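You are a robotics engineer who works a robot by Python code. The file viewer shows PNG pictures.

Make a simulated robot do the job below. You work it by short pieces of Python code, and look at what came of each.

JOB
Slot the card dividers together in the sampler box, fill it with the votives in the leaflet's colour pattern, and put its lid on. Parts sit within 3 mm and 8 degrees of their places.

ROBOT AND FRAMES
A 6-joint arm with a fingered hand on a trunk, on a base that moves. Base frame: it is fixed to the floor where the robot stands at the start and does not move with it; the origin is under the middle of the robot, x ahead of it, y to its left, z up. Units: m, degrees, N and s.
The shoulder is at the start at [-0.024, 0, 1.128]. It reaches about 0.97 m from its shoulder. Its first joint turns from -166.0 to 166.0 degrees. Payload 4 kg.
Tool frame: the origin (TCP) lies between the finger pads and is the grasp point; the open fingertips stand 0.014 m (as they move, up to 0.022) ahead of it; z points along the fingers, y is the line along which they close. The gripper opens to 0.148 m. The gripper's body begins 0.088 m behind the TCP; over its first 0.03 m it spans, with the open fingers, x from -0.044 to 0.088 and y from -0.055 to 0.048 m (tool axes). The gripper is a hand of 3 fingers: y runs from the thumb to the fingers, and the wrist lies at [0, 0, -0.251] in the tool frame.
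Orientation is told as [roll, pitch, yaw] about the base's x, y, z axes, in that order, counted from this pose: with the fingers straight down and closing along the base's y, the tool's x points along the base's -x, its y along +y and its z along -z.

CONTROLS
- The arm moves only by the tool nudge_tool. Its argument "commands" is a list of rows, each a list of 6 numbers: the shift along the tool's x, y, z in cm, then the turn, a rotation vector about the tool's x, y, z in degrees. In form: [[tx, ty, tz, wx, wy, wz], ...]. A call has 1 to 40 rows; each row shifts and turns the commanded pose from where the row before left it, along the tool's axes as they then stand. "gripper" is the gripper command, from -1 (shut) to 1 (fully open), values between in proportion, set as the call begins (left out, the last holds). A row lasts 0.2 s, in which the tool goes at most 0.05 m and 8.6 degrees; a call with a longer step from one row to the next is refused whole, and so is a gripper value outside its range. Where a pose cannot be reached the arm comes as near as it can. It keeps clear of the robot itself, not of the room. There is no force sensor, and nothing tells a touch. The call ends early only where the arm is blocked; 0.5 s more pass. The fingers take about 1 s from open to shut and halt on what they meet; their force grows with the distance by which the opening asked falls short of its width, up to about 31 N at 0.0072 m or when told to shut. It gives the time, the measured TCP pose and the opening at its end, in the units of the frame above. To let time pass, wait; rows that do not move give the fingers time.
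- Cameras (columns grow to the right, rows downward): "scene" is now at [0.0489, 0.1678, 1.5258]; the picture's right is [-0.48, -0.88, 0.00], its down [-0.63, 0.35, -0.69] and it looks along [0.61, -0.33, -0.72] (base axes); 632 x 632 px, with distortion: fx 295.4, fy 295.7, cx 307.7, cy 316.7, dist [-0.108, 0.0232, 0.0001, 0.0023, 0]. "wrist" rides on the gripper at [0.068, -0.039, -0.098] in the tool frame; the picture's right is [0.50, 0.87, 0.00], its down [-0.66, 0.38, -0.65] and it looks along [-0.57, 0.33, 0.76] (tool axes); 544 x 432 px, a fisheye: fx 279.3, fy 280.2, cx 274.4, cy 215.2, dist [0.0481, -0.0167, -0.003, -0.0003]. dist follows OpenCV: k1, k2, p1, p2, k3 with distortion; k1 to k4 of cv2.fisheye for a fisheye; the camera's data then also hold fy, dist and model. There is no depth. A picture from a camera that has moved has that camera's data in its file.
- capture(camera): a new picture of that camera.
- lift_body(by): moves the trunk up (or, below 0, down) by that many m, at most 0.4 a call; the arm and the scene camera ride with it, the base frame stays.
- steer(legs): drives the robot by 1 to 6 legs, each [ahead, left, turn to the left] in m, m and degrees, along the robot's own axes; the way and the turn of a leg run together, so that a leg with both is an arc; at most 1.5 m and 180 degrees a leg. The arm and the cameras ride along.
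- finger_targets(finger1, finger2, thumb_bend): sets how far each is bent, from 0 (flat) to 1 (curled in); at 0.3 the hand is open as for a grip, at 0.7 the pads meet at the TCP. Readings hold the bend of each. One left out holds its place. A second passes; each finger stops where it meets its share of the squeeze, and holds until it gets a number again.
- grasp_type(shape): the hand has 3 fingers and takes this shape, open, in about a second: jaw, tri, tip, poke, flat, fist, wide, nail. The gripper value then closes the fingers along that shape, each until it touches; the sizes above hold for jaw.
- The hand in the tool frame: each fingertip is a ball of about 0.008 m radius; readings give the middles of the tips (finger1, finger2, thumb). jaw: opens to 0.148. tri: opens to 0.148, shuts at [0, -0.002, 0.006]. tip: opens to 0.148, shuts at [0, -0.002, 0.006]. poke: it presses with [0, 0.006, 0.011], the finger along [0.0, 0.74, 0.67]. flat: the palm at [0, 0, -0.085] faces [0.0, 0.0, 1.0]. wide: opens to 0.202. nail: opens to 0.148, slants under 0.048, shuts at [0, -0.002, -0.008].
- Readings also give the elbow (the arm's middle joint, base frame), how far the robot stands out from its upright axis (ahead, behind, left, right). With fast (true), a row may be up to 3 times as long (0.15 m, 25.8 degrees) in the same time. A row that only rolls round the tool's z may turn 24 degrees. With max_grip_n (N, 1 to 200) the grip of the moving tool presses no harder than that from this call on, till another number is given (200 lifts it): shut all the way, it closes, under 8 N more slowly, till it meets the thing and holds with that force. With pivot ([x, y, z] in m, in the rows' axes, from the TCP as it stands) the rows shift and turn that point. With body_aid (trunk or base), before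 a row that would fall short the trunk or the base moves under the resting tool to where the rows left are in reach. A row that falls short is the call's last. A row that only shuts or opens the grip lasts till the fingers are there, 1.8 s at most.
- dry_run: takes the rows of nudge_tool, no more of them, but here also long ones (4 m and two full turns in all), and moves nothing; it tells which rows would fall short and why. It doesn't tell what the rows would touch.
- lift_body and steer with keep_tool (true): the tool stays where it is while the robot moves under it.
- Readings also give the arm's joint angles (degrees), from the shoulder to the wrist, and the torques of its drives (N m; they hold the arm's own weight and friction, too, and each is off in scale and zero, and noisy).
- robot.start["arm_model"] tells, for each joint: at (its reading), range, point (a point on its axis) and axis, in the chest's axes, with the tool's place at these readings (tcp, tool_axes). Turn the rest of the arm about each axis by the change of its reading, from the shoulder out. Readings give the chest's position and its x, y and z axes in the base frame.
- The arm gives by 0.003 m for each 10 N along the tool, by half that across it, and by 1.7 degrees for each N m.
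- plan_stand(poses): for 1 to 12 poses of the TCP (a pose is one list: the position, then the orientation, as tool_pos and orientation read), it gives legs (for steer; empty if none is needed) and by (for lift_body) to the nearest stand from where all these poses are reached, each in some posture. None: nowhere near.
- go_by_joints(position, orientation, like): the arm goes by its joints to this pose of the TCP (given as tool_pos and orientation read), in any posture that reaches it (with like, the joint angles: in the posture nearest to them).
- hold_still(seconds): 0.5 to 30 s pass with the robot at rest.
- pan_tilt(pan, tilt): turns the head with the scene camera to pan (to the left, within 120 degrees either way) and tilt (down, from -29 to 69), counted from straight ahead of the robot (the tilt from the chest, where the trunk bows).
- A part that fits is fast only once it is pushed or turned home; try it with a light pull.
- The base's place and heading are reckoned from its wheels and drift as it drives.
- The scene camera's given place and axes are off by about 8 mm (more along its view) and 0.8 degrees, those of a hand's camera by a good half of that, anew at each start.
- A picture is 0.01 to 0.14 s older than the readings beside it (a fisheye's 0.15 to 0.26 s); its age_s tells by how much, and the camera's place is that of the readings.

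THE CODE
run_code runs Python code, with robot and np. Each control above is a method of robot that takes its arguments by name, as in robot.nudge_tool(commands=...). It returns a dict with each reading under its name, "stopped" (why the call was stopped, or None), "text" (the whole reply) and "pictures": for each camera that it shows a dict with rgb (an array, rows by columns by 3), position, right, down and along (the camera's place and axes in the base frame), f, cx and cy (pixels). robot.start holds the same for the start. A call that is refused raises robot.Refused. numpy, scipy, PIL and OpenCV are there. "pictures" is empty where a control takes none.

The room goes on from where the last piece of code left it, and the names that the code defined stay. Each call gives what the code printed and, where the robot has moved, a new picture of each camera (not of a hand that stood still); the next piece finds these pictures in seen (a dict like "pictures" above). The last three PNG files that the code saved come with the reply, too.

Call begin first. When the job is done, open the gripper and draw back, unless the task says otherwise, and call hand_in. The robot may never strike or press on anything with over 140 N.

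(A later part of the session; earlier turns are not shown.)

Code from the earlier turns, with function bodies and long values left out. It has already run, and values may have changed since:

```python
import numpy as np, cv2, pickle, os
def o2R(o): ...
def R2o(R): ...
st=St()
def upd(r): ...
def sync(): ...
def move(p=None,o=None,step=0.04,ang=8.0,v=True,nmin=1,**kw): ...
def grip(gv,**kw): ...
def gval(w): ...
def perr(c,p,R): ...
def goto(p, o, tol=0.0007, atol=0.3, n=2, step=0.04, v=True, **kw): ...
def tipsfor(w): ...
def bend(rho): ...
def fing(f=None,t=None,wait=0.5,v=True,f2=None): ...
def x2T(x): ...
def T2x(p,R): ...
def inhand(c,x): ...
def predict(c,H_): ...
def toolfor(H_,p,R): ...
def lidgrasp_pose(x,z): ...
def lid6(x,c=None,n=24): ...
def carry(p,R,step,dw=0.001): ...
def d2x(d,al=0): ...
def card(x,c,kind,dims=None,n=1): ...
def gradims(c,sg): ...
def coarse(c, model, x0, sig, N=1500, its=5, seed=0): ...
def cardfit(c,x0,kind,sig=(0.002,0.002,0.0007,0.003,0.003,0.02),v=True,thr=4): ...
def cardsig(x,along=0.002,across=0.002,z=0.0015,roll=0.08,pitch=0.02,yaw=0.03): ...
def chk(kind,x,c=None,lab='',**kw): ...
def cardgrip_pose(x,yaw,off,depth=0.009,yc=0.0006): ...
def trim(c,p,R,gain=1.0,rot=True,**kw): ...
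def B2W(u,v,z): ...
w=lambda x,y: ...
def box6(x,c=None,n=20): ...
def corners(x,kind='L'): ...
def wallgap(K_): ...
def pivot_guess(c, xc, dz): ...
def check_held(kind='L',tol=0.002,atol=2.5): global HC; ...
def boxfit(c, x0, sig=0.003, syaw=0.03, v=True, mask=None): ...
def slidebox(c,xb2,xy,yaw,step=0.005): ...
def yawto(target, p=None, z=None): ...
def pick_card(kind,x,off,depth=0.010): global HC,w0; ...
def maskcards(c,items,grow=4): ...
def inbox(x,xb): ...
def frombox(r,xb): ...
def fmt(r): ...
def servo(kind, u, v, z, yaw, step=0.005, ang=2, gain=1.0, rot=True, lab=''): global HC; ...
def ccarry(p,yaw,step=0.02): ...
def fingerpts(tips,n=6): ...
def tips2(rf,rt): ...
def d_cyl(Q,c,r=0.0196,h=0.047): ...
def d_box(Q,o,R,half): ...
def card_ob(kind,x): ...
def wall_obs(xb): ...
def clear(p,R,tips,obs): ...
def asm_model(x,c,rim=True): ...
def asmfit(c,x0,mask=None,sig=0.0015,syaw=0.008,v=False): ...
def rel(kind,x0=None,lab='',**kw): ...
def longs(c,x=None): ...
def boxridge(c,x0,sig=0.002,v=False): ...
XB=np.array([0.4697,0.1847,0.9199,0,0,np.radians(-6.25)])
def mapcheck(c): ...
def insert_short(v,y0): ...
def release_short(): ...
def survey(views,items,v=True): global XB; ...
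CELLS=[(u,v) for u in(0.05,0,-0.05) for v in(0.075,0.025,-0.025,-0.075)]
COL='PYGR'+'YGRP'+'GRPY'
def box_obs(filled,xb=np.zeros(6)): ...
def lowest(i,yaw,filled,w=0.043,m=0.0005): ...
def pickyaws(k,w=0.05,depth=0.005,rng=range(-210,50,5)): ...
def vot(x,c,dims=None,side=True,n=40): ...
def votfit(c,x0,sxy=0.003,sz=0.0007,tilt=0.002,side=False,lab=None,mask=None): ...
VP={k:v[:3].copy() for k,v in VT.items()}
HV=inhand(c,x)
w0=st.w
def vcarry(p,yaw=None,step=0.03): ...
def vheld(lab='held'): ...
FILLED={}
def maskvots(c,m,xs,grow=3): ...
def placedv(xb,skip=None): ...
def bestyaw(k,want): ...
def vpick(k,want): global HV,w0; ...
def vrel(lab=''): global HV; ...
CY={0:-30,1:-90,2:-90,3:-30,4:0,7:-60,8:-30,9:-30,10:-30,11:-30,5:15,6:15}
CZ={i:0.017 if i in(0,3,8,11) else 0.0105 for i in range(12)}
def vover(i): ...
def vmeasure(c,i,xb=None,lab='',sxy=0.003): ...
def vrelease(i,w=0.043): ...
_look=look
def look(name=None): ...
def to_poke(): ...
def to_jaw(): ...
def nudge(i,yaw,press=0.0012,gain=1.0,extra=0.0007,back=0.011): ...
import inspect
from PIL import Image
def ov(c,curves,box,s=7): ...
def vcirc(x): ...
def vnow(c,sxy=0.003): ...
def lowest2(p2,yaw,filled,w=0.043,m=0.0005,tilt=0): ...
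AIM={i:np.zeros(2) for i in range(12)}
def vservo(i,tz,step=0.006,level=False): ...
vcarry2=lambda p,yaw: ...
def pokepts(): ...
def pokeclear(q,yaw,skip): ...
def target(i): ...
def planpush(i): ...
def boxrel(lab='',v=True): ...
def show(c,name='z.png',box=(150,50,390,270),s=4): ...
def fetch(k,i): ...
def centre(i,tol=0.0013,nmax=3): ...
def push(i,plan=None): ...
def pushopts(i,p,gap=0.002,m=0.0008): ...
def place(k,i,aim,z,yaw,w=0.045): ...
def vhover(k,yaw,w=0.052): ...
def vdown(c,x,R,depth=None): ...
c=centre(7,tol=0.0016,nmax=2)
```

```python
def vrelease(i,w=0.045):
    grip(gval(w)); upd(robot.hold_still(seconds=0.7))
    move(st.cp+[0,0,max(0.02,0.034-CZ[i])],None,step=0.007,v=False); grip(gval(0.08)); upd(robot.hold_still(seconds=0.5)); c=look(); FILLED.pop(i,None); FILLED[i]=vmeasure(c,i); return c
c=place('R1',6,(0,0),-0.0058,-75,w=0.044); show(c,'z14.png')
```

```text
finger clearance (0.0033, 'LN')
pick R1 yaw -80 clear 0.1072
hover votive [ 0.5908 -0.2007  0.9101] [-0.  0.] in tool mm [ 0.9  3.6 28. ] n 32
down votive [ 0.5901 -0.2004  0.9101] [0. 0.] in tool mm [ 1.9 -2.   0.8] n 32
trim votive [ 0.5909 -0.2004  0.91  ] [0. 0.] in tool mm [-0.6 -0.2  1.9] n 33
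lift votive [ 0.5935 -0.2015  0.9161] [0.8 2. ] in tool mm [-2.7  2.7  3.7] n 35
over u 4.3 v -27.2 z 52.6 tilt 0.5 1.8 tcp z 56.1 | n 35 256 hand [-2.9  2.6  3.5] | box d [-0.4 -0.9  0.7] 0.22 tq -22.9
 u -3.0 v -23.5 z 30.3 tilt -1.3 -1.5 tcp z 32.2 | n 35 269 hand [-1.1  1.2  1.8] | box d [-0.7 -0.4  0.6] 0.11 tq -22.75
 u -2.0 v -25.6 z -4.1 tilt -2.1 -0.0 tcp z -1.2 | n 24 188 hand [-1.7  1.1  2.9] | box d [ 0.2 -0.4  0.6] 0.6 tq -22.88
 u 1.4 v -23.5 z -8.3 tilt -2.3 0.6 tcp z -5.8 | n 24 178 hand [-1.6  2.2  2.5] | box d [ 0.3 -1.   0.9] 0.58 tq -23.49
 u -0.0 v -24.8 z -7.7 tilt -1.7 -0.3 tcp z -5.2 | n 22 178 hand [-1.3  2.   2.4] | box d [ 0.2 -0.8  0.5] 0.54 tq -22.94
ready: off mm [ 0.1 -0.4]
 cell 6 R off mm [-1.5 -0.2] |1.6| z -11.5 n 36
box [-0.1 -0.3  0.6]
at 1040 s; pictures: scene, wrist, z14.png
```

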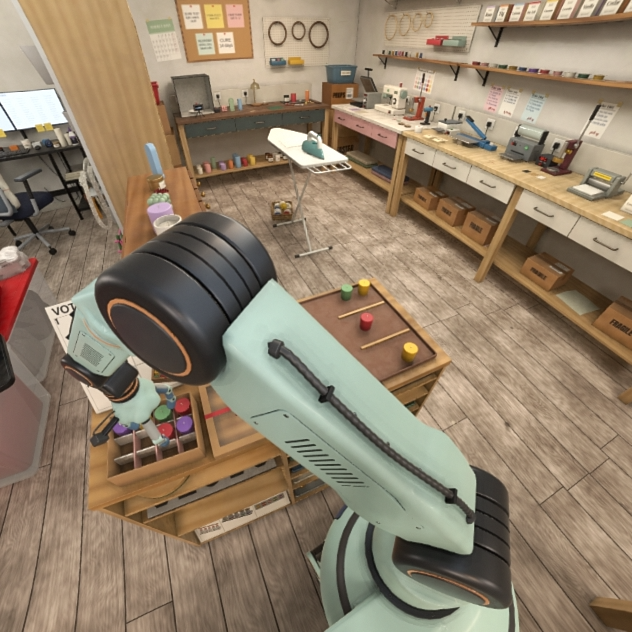

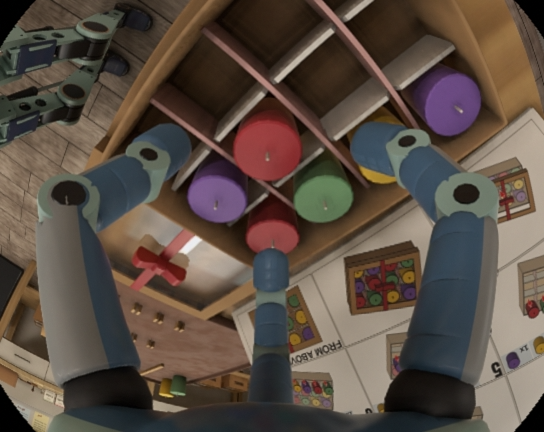

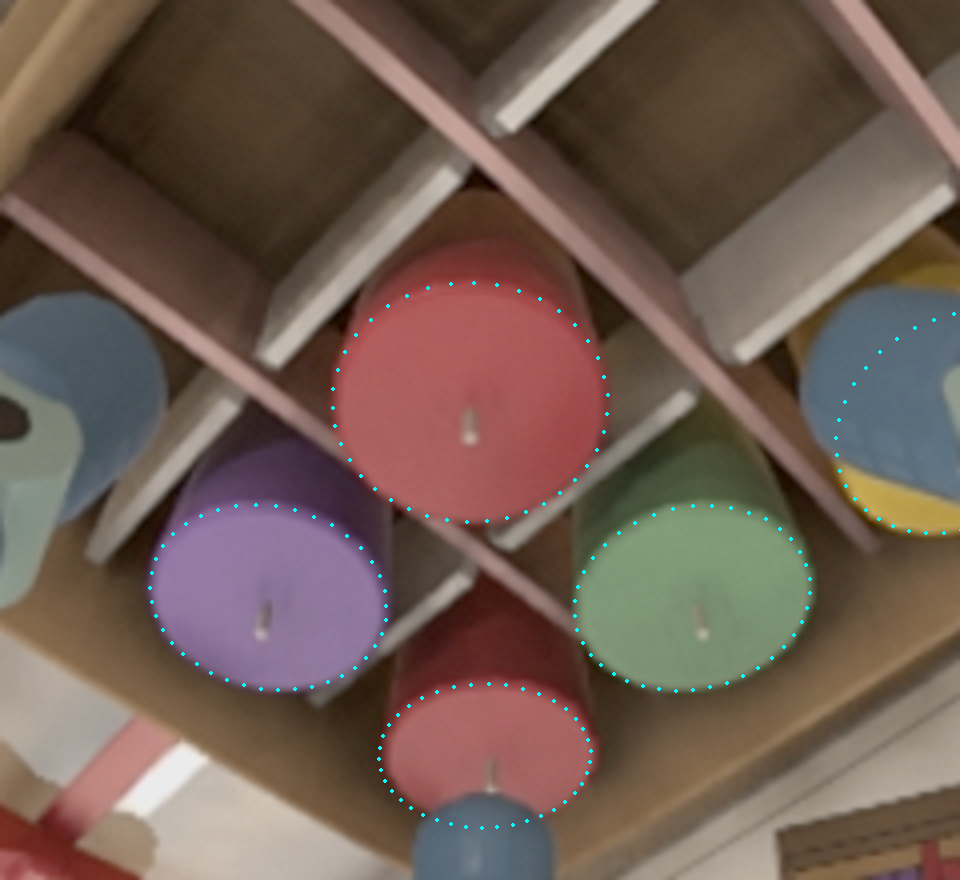

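```python
c=centre(6,tol=0.0013,nmax=1)
c=place('G2',5,(0,0),-0.0058,-75,w=0.044); show(c,'z15.png')
```

```text
push cell 6 dir 10 yaw -10 clear 5.8 len 1.6 expected rest 0.0
  down [ 0.8 -0.1] z -1.7 tq -0.1 | end short by -0.4 z -0.9 tq -0.2
  after cell 6 R off mm [ 0.  -0.4] |0.4| z -11.5 n 34
  moved 1.5 box [-0.1 -0.4 -0. ]
finger clearance (0.0033, 'LN')
pick G2 yaw -80 clear 0.0425
hover votive [ 0.4046 -0.2329  0.9102] [ 0. -0.] in tool mm [-0.8  3.7 28.5] n 34
down votive [ 0.4048 -0.2327  0.9101] [ 0. -0.] in tool mm [ 0.7 -1.5  1.4] n 31
trim votive [ 0.4045 -0.2323  0.9102] [-0. -0.] in tool mm [ 0.8 -0.7  0.6] n 26
lift votive [ 0.4071 -0.2347  0.918 ] [0.7 0.9] in tool mm [-1.6  2.2  2. ] n 33
over u 5.7 v 23.4 z 55.2 tilt -0.2 2.0 tcp z 56.0 | n 20 223 hand [-3.3  4.   0.8] | box d [-0.5 -0.9  1.1] 0.02 tq -24.01
 u 0.4 v 24.8 z 32.2 tilt 0.0 0.6 tcp z 33.1 | n 20 197 hand [-3.4  3.9  1. ] | box d [-0.3 -1.   0.9] 0.09 tq -24.17
 u -3.0 v 22.5 z -2.8 tilt 1.0 1.8 tcp z -2.1 | n 15 125 hand [-4.8  1.2  0.7] | box d [-0.1 -0.7  0.1] 0.39 tq -23.97
 u 2.8 v 27.5 z -5.2 tilt 0.4 0.4 tcp z -4.2 | n 14 123 hand [-3.2  4.2  1.1] | box d [-0.2 -1.6  0.1] -0.05 tq -24.6
 u -0.8 v 24.4 z -8.1 tilt 1.0 0.6 tcp z -7.1 | n 17 132 hand [-3.5  2.9  1. ] | box d [ 0.2 -0.8  1.2] 0.39 tq -24.27
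 u 0.8 v 23.0 z -6.9 tilt -1.3 -1.1 tcp z -5.6 | n 15 138 hand [-4.6  3.1  1.3] | box d [-0.3 -0.8  1.2] 0.19 tq -24.43
 u -2.9 v 24.4 z -6.7 tilt 1.0 0.8 tcp z -5.6 | n 14 129 hand [-4.2  1.2  1.1] | box d [-0.1 -0.4  1.3] 0.4 tq -24.32
ready: off mm [-3.2 -0.2]
 cell 5 G off mm [ 1.3 -0.9] |1.6| z -11.7 n 16
box [-1.  -0.4  0.1]
at 1095 s; pictures: scene, wrist, z15.png
```

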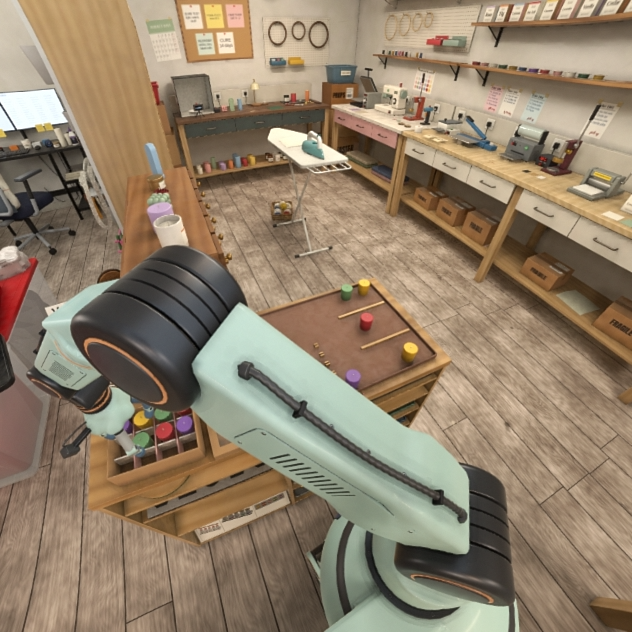

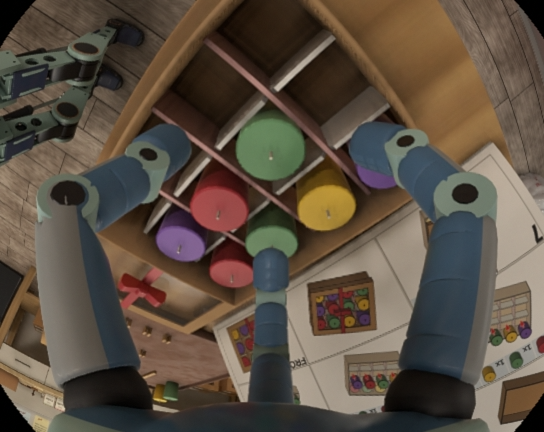

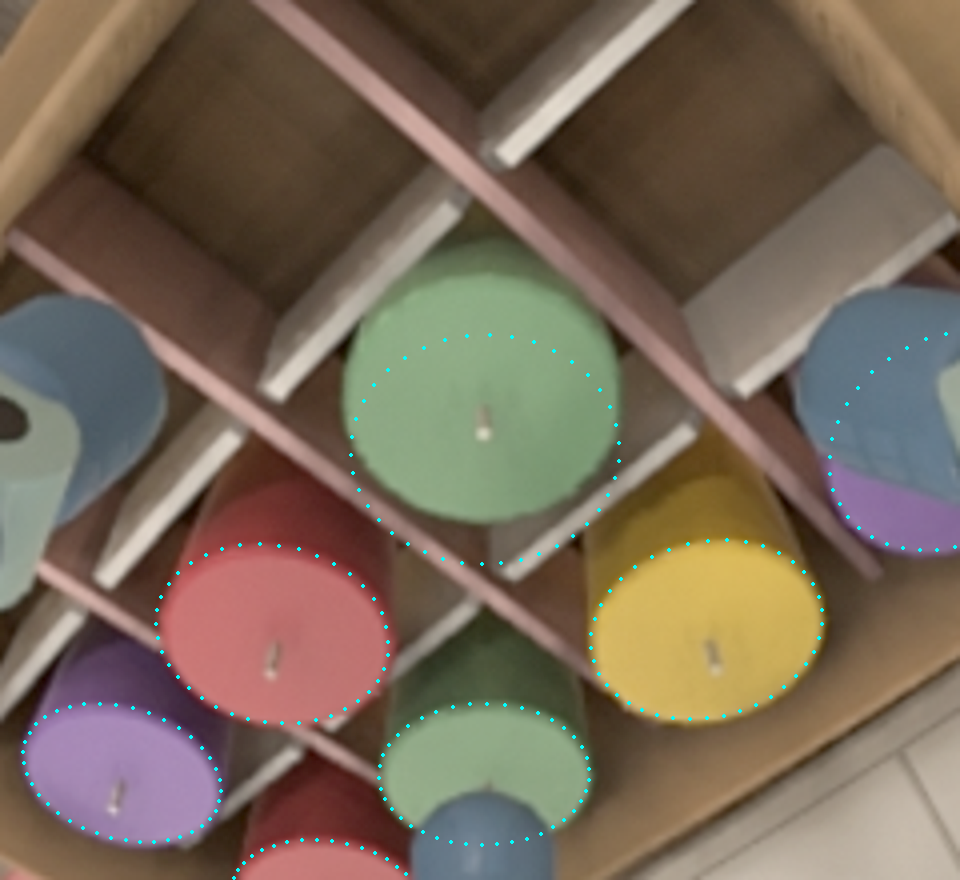

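```python
_votfit=votfit
def votfit(c,x0,sxy=0.003,sz=0.0007,tilt=0.002,side=False,lab=None,mask=None,good=30):
    x0=np.r_[x0[:5],0] if len(x0)>3 else np.r_[x0,0,0,0]
    x=_votfit(c,x0,sxy,sz,tilt,side,None,mask); n=st.nv
    if n<good:
        for r_ in (0.003,0.006):
            for a in np.arange(0,2*np.pi,np.pi/4):
                y=_votfit(c,x0+[r_*np.cos(a),r_*np.sin(a),0,0,0,0],sxy,sz,tilt,side,None,mask)
                if st.nv>n+2: x,n=y,st.nv
            if n>=good: break
    st.nv=n
    if lab is not None: print(lab,'votive',x[:3],np.degrees(x[3:5]).round(1),'in tool mm',(c['TR'].T@(x[:3]-c['TP'])*1000).round(1),'n',st.nv)
    return x
FILLED[5]=vmeasure(c,5); 
x=votfit(c,st.x,sxy=0.002,sz=0.002,tilt=0.05,side=True,lab='free'); print(fmt(inbox(x,st.xb)))
for j in (6,1,2): vmeasure(c,j)
show(c,'z16.png')
```

```text
cell 5 G off mm [-5.  5.] |7.0| z -11.6 n 39
free votive [0.4656 0.2181 0.9082] [ -6.8 -10.6] in tool mm [ 2.7 -2.  44.9] n 58
u -6.4 v 31.0 z -11.9 tilt -5.6 -11.3 yaw 6.59
 cell 6 R off mm [ 1.  -0.5] |1.1| z -11.7 n 33
 cell 1 Y off mm [1.9 0.1] |1.9| z -11.4 n 40
 cell 2 G off mm [-0.2 -0.6] |0.6| z -11.8 n 28
at 1095 s; pictures: z16.png
```

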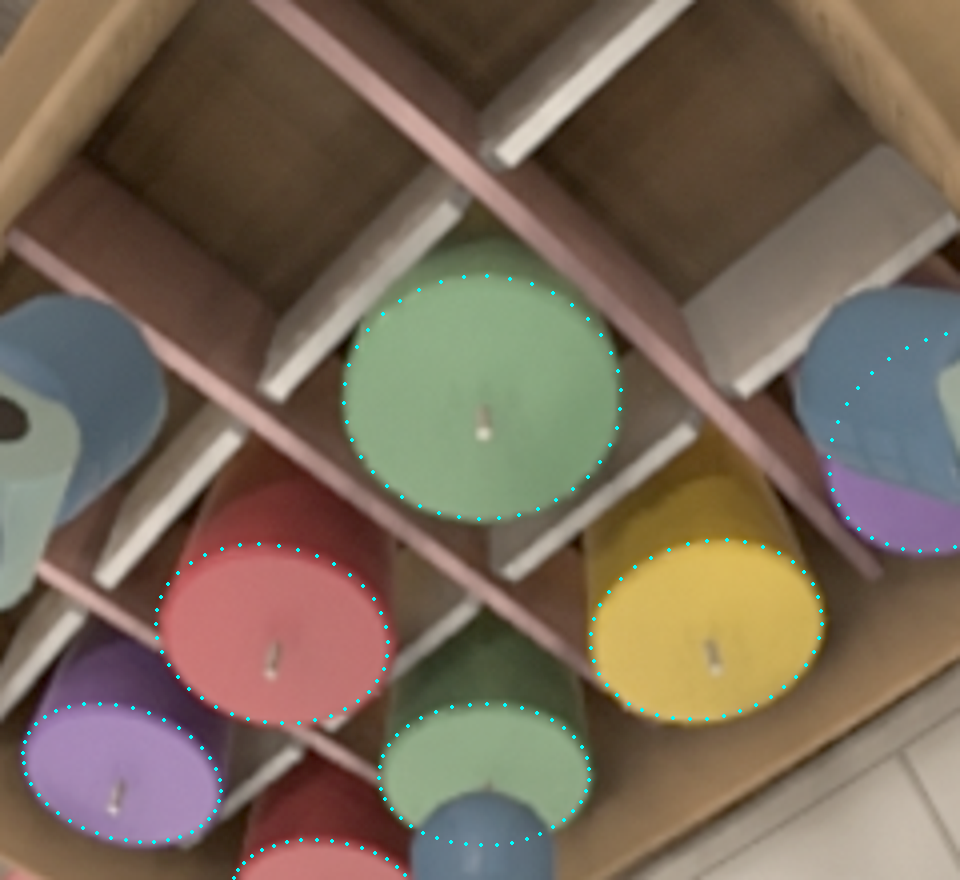

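```python
c=centre(5,tol=0.0013,nmax=2); show(c,'z17.png')
for j in (6,1,2,0): vmeasure(c,j)
```

```text
push cell 5 dir 315 yaw -65 clear 5.8 len 7.0 expected rest 0.0
  down [-1.   0.7] z 0.5 tq +0.0 | end short by -1.1 z -1.8 tq +0.3
  after cell 5 G off mm [ 0.5 -1.5] |1.6| z -11.7 n 32
  moved 8.4 box [-0.2 -1.1  0.6]
push cell 5 dir 125 yaw -35 clear 2.2 len 1.5 expected rest 0.4
  down [-0.5 -0.3] z -1.2 tq -0.7 | end short by -0.4 z -1.1 tq -0.3
  after cell 5 G off mm [-1.4 -0.1] |1.4| z -11.7 n 36
  moved 2.2 box [ 0.2 -1.3 -0.2]
 cell 6 R off mm [-0.1 -0.6] |0.6| z -11.7 n 36
 cell 1 Y off mm [1.6 0.3] |1.6| z -11.7 n 11
Traceback (most recent call last):
  File "code142", line 2, in <module>
    for j in (6,1,2,0): vmeasure(c,j)
                        ~~~~~~~~^^^^^
  File "code115", line 7, in vmeasure
    x=votfit(c,x0,sxy=sxy,sz=0.0004); r=inbox(x,xb); e=(r[:2]-CELLS[i])*1e3
  File "code141", line 8, in votfit
    y=_votfit(c,x0+[r_*np.cos(a),r_*np.sin(a),0,0,0,0],sxy,sz,tilt,side,None,mask)
  File "code106", line 17, in votfit
    x=efit(mod,x0,[c],sg,rngs=(8,6,4,2.5,1.5,1.5),L=1,thr=5,v=False)
ValueError: need at least one array to concatenate
at 1126 s; pictures: scene, wrist, z17.png
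```

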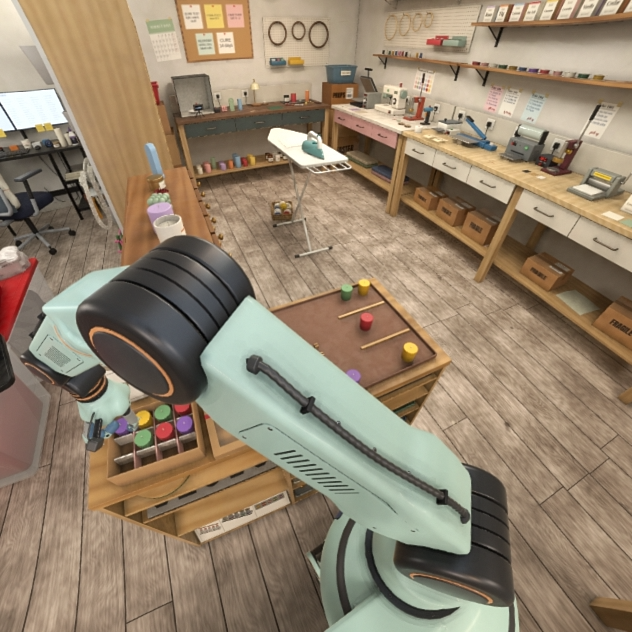

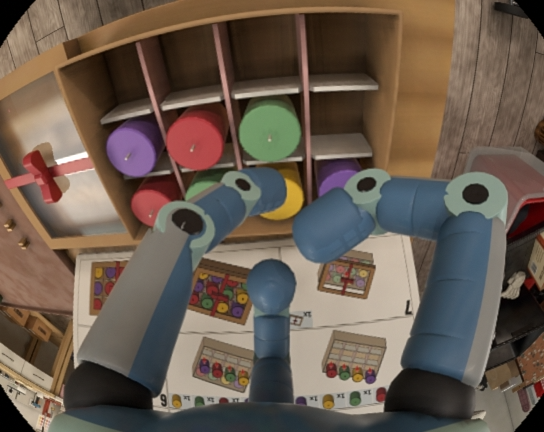

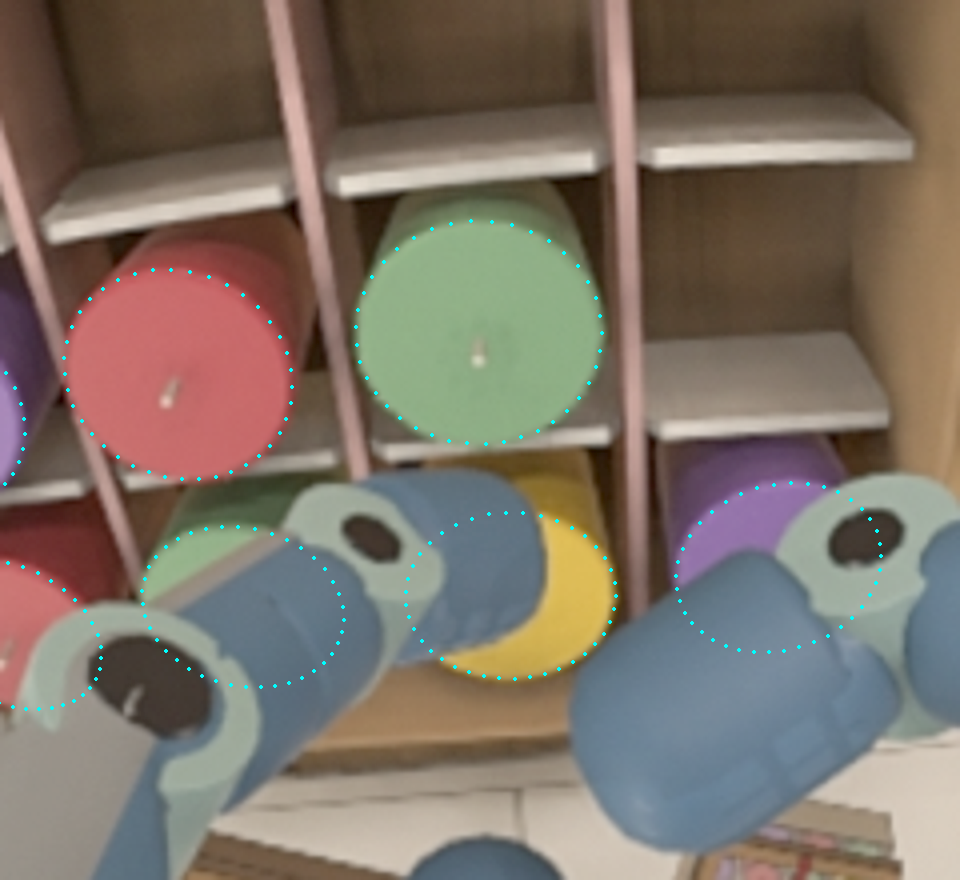

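```python
def votfit(c,x0,sxy=0.003,sz=0.0007,tilt=0.002,side=False,lab=None,mask=None,good=30):
    x0=np.r_[x0[:5],0] if len(x0)>3 else np.r_[x0,0,0,0]
    def one(s):
        try: y=_votfit(c,s,sxy,sz,tilt,side,None,mask); return y,st.nv
        except ValueError: return s,0
    x,n=one(x0)
    if n<good:
        for r_ in (0.003,0.006):
            for a in np.arange(0,2*np.pi,np.pi/4):
                y,m=one(x0+[r_*np.cos(a),r_*np.sin(a),0,0,0,0])
                if m>n+3: x,n=y,m
            if n>=good: break
    st.nv=n
    if lab is not None: print(lab,'votive',x[:3],np.degrees(x[3:5]).round(1),'in tool mm',(c['TR'].T@(x[:3]-c['TP'])*1000).round(1),'n',st.nv)
    return x
def tipcentre():
    T=np.array(st.r['fingertips'])[:,:2]; A=2*(T[1:]-T[0]); b=(T[1:]**2).sum(1)-(T[0]**2).sum(); return np.linalg.solve(A,b)
def heldfit(c):
    h0=np.r_[tipcentre()+[0,0.0003],st.hz]; x0=predict(c,(h0,HV[1]))
    try: x=_votfit(c,x0,0.0008,0.0006,0.012,True)
    except ValueError: x=x0; st.nv=0
    if np.linalg.norm(x[:3]-x0[:3])>0.002 or st.nv<24: x=x0
    return x
def vrel(lab=''):
    c=look(); x=heldfit(c)
    xb=asmfit(c,XB,maskvots(c,c['mask'],[x]+placedv(XB)),sig=st.bsig,syaw=st.bsig*5); r=inbox(x,xb); st.x=x; st.xb=xb; st.H=inhand(c,x)
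    tz=(c['TP']-xb[:3])[2]
    print(lab,'u %.1f v %.1f z %.1f tilt %.1f %.1f'%(*(r[:3]*1e3),*np.degrees(r[3:5])),'tcp z %.1f'%(tz*1e3),'| n',st.nv,st.nb,'hand',(st.H[0]*1e3).round(1),'tips',(tipcentre()*1e3).round(1),'| box d',((xb-XB)[:3]*1e3).round(1),np.degrees(xb[5]-XB[5]).round(2),'tq',st.r['joint torques'][1])
    return c,r,tz
def vpick(k,want):
    global HV,w0
    y,d=bestyaw(k,want); print('pick',k,'yaw',y,'clear',d); assert d>0.004
    c,x,R=vhover(k,y); c,x=vdown(c,x,R); HV=inhand(c,x); st.hz=HV[0][2]
    grip(gval(0.044)); grip(-1); upd(robot.hold_still(seconds=1.5)); assert 0.032<st.w<0.039,st.w
    move(st.cp+[0,0,0.008],None,step=0.004,v=False); upd(robot.hold_still(seconds=0.5)); c=look(); x=heldfit(c)
    print('lift: in hand',(inhand(c,x)[0]*1e3).round(1),'tips',(tipcentre()*1e3).round(1),'n',st.nv); w0=st.w; assert 0.032<st.w<0.039
    del VP[k]; vcarry(np.r_[st.cp[:2],1.0],step=0.015)
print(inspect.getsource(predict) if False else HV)
print([(y,z,clear(np.r_[0,0.075-0.003,z],o2R([0,0,y]),tipsfor(0.043),box_obs(list(FILLED)))) for y in (-120,0) for z in (0.005,0.006)])
```

```text
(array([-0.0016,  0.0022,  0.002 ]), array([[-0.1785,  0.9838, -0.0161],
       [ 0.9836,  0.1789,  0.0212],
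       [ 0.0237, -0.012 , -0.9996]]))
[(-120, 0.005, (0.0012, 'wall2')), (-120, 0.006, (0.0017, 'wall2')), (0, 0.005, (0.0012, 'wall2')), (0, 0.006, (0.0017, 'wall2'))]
at 1126 s; pictures: none, as the robot has not moved
```

```python
c=place('Y2',4,(0,-0.003),0.005,-120); show(c,'z18.png')
```

```text
finger clearance (0.0012, 'wall2')
pick Y2 yaw -130 clear 0.0836
hover votive [ 0.3739 -0.5088  0.9103] [-0.  0.] in tool mm [ 1.2  0.9 27.4] n 36
down votive [ 0.3737 -0.5083  0.9104] [-0.  0.] in tool mm [-0.5 -0.4  1.4] n 29
lift: in hand [-1.2  0.7  1.5] tips [-1.7 -0.1] n 32
over u 0.1 v 74.3 z 54.2 tilt -1.0 -0.3 tcp z 55.3 | n 30 187 hand [-1.   0.8  1.2] tips [-1.  -0.5] | box d [-0.  -0.6  0.7] 0.15 tq -25.51
 u -0.8 v 71.8 z 32.1 tilt 0.5 0.1 tcp z 33.4 | n 31 202 hand [-1.4  1.3  1.4] tips [-0.5  1.1] | box d [-0.2 -0.6  0.7] 0.12 tq -25.6
 u -0.0 v 74.0 z 8.1 tilt 0.8 0.2 tcp z 9.6 | n 19 203 hand [-0.2  0.1  1.4] tips [-0.2 -0.2] | box d [-0.1 -0.9  0. ] 0.23 tq -25.95
 u -0.4 v 70.7 z 3.3 tilt 0.8 0.2 tcp z 4.7 | n 22 213 hand [-0.7 -0.2  1.4] tips [-0.7 -0.5] | box d [-0.5 -0.8  1.2] 0.19 tq -25.71
 u 0.6 v 72.0 z 4.2 tilt 0.8 0.2 tcp z 5.6 | n 22 214 hand [-0.   0.1  1.4] tips [-0.  -0.2] | box d [-0.4 -1.2  0.5] 0.17 tq -26.1
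ready: off mm [0.5 0.3]
 cell 4 Y off mm [-2.8 -3.6] |4.6| z -11.8 n 40
box [-0.4 -1.7  0.1]
at 1163 s; pictures: scene, wrist, z18.png
```

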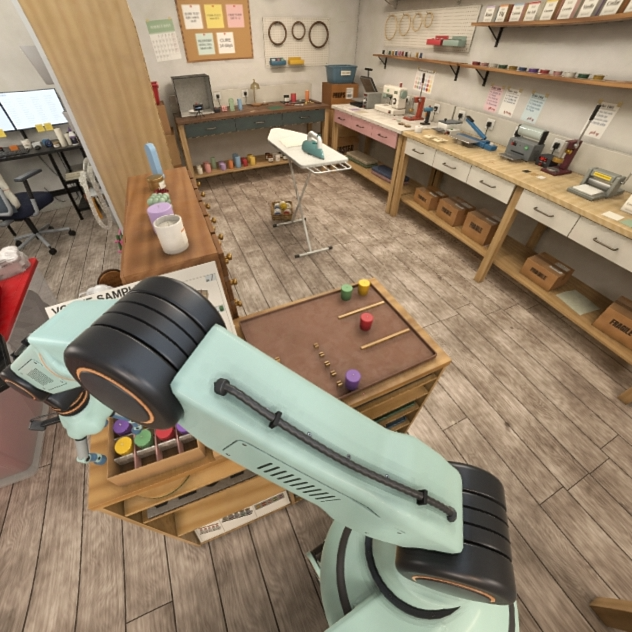

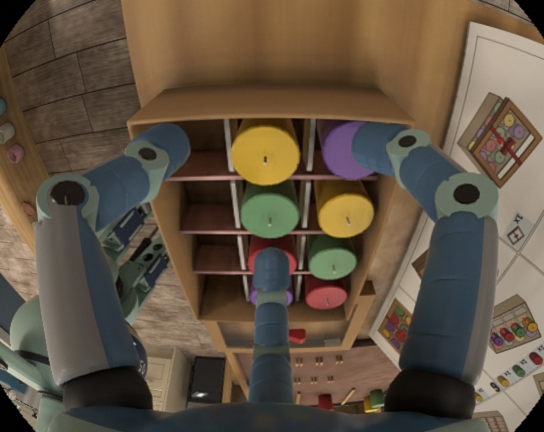

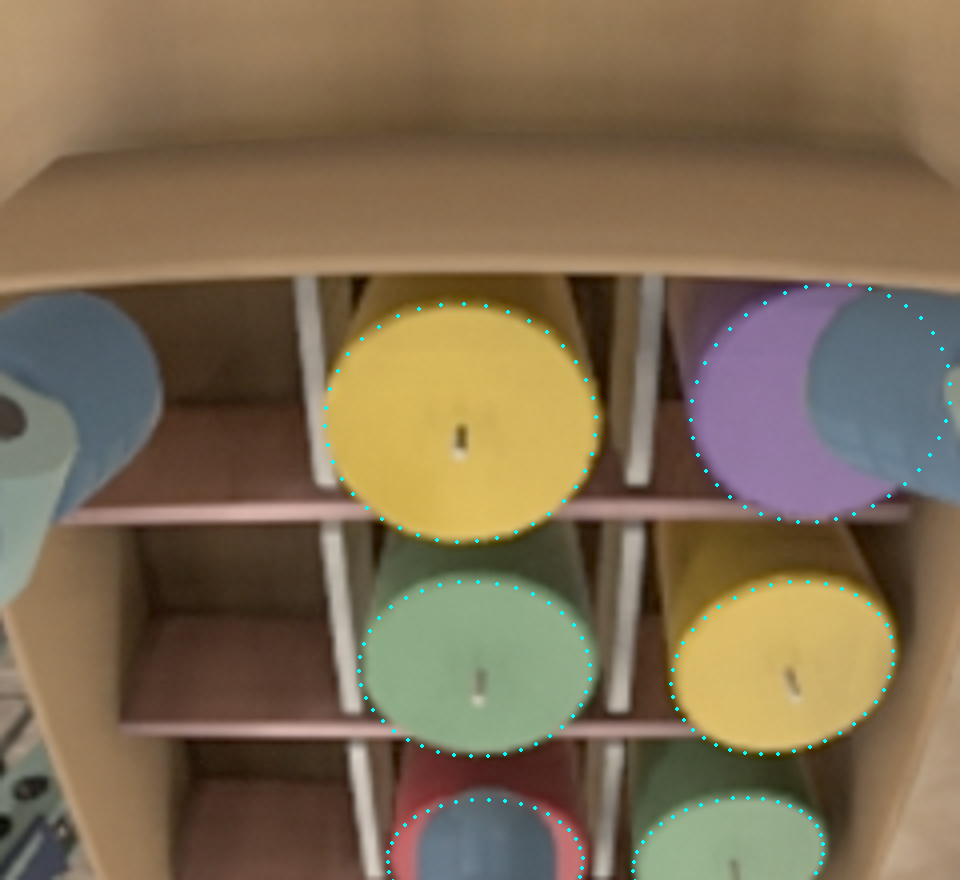

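```python
XB=XB.copy(); XB[:2]+=[-0.0003,-0.0008]; XB[5]+=np.radians(0.15)
c=centre(4,tol=0.0016,nmax=2)
to_jaw(); grip(1.0)
def vsurvey(views,cells=None):
    global XB
    res={i:[] for i in (cells or FILLED)}; xbs=[]; ims=[]
    for (u,v,z),yaw in views:
        yawto(np.degrees(XB[5])+yaw,B2W(u,v,0.9199+z)); upd(robot.hold_still(seconds=0.5)); c=look()
        xb=asmfit(c,XB,maskvots(c,c['mask'],placedv(XB),4)); xbs.append(xb); print('view',yaw,'box d',((xb-XB)[:3]*1e3).round(1),np.degrees(xb[5]-XB[5]).round(2),'n',st.nb)
        for i in res:
            x=votfit(c,frombox(np.r_[FILLED[i][:2],-0.0117,0,0,0],xb),sz=0.0004,good=24)
            if st.nv>=24: res[i].append(inbox(x,xb)[:3])
        ims.append(np.array(ov(c,[(vcirc(x)[:40],(0,255,255)) for x in placedv(xb)],(110,20,430,340),3)))
    for i,l in res.items():
        if l:
            l=np.array(l); m=l.mean(0); FILLED[i]=np.r_[m,0,0,0]; e=(m[:2]-CELLS[i])*1e3
            print('cell',i,COL[i],'off',e.round(1),'|%.1f|'%np.hypot(*e),'z %.1f'%(m[2]*1e3),'spread',(np.ptp(l[:,:2],axis=0)*1e3).round(1),len(l))
        else: print('cell',i,'not seen')
    return np.mean(xbs,0),ims
xbm,ims=vsurvey([((0.0,0.0,0.06),-120),((0.0,0.0,0.06),-30),((0,0,0.06),60)])
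Image.fromarray(np.hstack(ims[:2])).save('z19.png'); print(xbm-XB)
```

```text
push cell 4 dir 50 yaw -110 clear 4.6 len 4.4 expected rest 0.0
  down [-0.5 -0.2] z -1.0 tq +0.1 | end short by 0.1 z -1.9 tq -0.5
  after cell 4 Y off mm [-0.2 -1.7] |1.7| z -11.9 n 33
  moved 3.1 box [-0.2 -0.2  0.3]
view -120 box d [-0.2 -0.4  0.1] -0.01 n 315
view -30 box d [ 0.3 -0.4  0. ] -0.04 n 295
view 60 box d [ 0.4 -0.  -0. ] -0.09 n 315
cell 3 R off [ 1.4 -0. ] |1.4| z -11.9 spread [0.3 0.3] 3
cell 2 G off [-0.6 -0.2] |0.6| z -11.6 spread [0.2 0.4] 3
cell 1 Y off [1.6 0.3] |1.6| z -11.5 spread [0.3 0.5] 3
cell 0 P off [-0.4  0.6] |0.7| z -11.6 spread [0.1 0.3] 3
cell 7 P off [-0.5  1.1] |1.2| z -11.7 spread [0.5 0.5] 2
cell 6 R off [ 0.4 -0.1] |0.5| z -11.6 spread [0.5 0.5] 3
cell 5 G off [-0.9  0.1] |0.9| z -11.6 spread [0.7 0.8] 3
cell 4 Y off [-0.3 -1.1] |1.1| z -11.4 spread [0.7 0.4] 3
[ 0.0002 -0.0002  0.     -0.0002  0.0014 -0.0009]
at 1191 s; pictures: scene, wrist, z19.png
```

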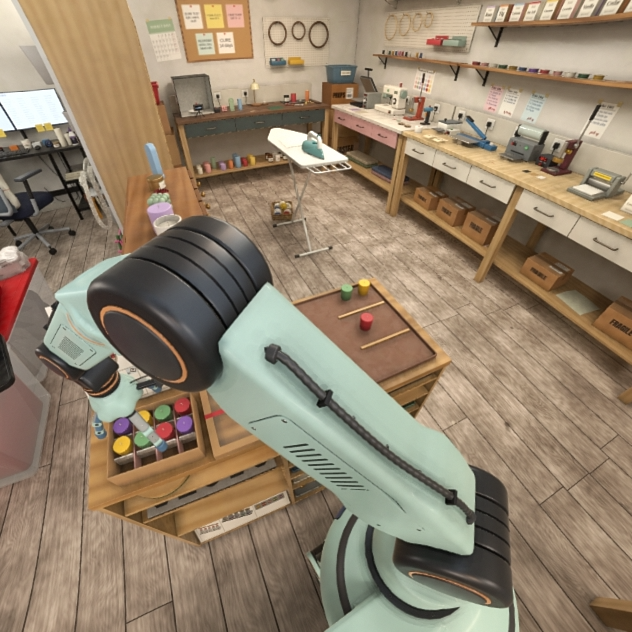

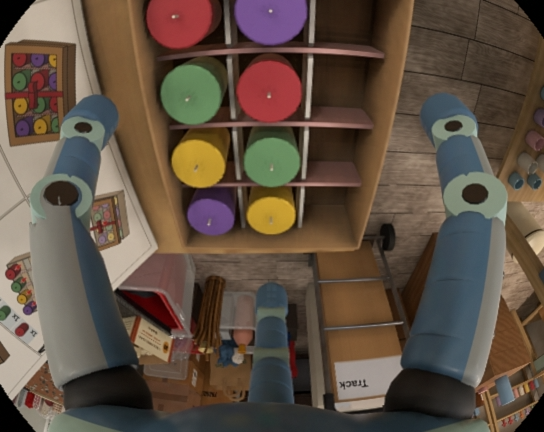

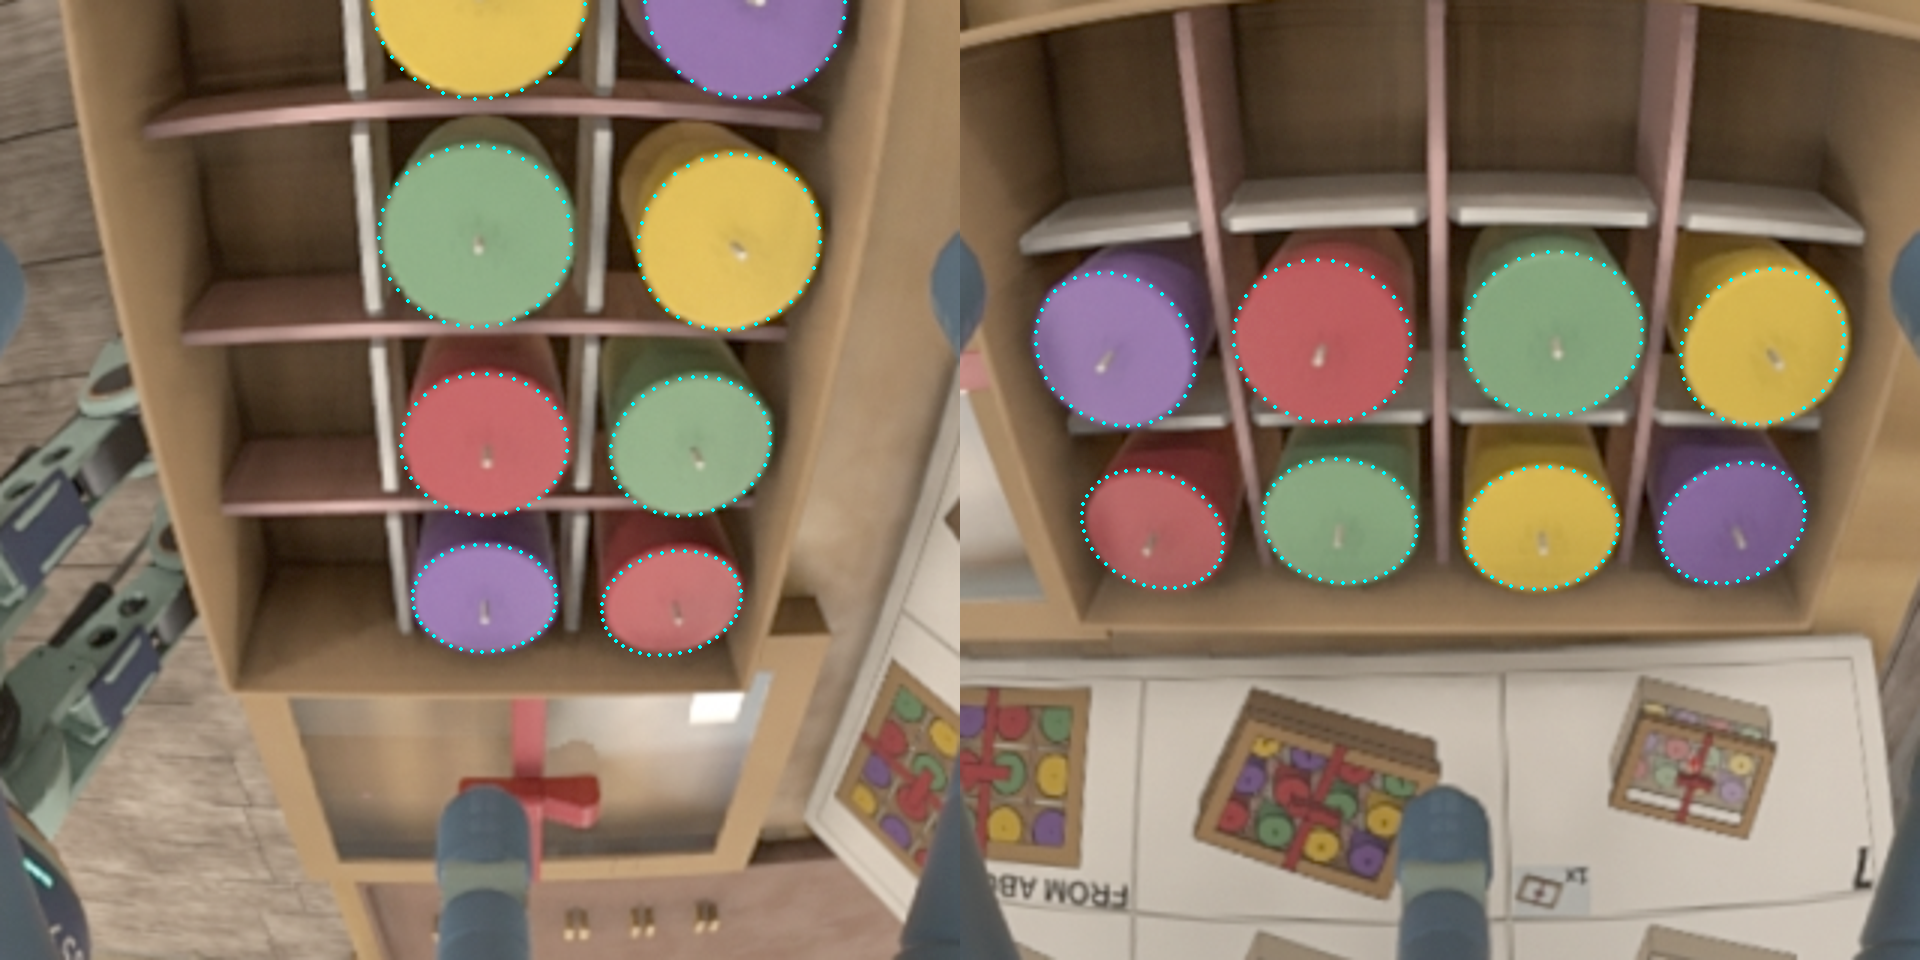

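```python
yawto(-60,[0.45,0.0,1.05]); print(st.r['robot x, y, heading'],st.r['stands out'])
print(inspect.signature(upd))
r_=upd(robot.steer(legs=[[-0.006,-0.15,0]])); print(r_['stopped'],r_['robot x, y, heading'],r_['tool_pos'],r_['orientation'],r_['stands out']); print(st.cp,R2o(st.cR))
```

```text
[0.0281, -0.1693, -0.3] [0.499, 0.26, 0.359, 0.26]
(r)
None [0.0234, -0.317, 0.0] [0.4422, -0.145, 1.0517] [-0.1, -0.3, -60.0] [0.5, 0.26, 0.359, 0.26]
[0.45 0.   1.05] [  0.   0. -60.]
at 1197 s; pictures: scene, wrist
```

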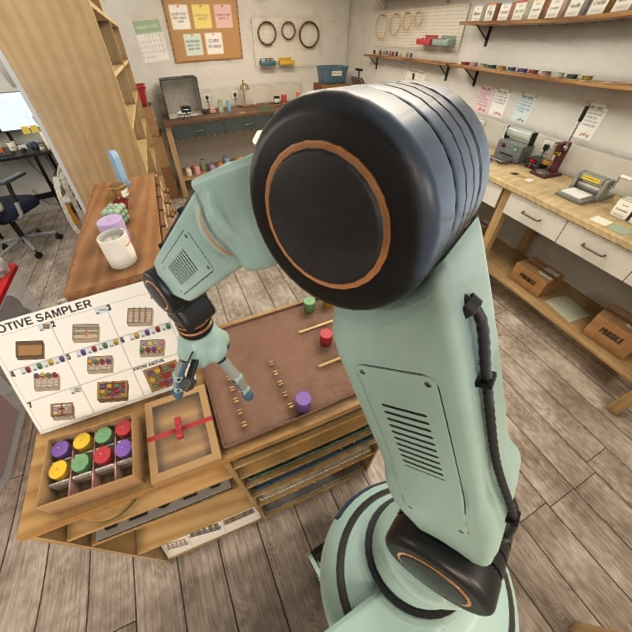

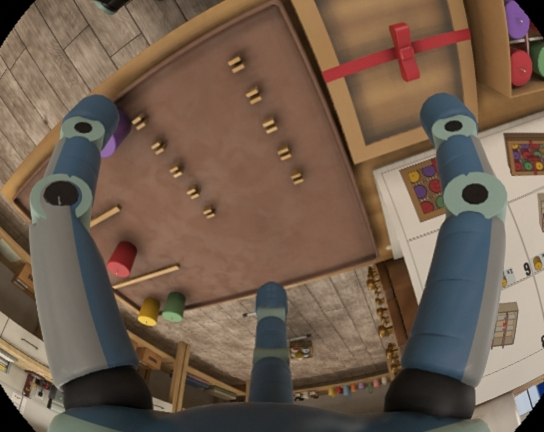

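```python
c=look(); print(c['TP'],R2o(c['TR']),st.p,R2o(st.R),st.r['chest position'],st.r['chest axes'])
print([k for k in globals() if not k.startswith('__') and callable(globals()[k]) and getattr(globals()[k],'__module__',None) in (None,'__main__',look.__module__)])
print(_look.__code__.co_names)
```

```text
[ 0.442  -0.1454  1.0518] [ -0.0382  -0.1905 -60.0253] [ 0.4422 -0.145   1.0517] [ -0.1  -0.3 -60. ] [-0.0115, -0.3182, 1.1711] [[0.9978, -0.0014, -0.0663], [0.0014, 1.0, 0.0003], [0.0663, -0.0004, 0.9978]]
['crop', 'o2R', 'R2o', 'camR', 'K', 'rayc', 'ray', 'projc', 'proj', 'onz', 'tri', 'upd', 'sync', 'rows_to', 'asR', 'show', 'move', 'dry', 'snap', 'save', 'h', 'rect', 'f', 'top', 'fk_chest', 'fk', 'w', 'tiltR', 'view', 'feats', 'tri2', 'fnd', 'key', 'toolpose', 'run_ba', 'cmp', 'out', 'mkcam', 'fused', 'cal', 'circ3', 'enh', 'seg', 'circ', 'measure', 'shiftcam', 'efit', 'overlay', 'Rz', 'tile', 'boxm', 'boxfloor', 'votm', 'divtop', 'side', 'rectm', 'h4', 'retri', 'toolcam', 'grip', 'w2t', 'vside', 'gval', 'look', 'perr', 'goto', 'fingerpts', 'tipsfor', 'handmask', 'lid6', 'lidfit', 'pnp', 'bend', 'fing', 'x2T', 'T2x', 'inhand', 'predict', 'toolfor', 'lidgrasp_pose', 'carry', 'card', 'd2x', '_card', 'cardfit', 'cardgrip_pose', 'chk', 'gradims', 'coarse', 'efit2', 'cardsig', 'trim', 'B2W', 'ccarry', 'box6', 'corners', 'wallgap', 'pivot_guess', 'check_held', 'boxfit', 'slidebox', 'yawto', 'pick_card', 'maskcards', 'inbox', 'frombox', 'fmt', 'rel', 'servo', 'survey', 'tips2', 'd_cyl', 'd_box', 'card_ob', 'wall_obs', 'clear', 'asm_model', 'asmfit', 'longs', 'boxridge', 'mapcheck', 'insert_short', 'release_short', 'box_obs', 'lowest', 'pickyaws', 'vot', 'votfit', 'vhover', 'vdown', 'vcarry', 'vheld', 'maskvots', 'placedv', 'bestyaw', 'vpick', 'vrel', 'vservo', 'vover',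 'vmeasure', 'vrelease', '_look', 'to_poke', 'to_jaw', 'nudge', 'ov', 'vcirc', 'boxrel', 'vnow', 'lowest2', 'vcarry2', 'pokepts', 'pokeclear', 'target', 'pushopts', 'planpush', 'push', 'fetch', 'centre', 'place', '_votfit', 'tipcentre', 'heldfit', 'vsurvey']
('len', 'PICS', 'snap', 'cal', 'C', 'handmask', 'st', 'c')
at 1197 s; pictures: none, as the robot has not moved
```

```python
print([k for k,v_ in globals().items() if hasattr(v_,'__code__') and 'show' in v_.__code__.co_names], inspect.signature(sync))
showv=show
def show(*a,**k):
    if a and isinstance(a[0],dict) and 'rgb' in a[0]: return showv(*a,**k)
    print('pose',st.p,R2o(st.R),st.w)
st.cp=c['TP'].copy(); st.cR=c['TR'].copy(); st.yaw=-60.
XBA=XB.copy(); VPA={k:v_.copy() for k,v_ in VP.items()}
yawto(-36,[0.45,0.14,1.0]); upd(robot.hold_still(seconds=0.5)); c=look(); print(c['TP'],R2o(c['TR']))
xb=asmfit(c,XB,maskvots(c,c['mask'],placedv(XB),4),sig=0.005,syaw=0.015,v=True); xb=asmfit(c,xb,maskvots(c,c['mask'],placedv(xb),4),v=True)
ov(c,[(vcirc(x)[:40],(0,255,255)) for x in placedv(xb)]+[([p[0] for p in st.bpts],(255,255,0))],(110,20,470,300),4).save('z20.png'); print(xb-XB)
```

```text
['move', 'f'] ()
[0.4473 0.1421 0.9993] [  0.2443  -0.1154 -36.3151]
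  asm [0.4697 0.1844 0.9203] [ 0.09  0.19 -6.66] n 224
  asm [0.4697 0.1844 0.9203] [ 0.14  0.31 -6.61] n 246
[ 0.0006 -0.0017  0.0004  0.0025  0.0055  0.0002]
at 1199 s; pictures: scene, wrist, z20.png
```

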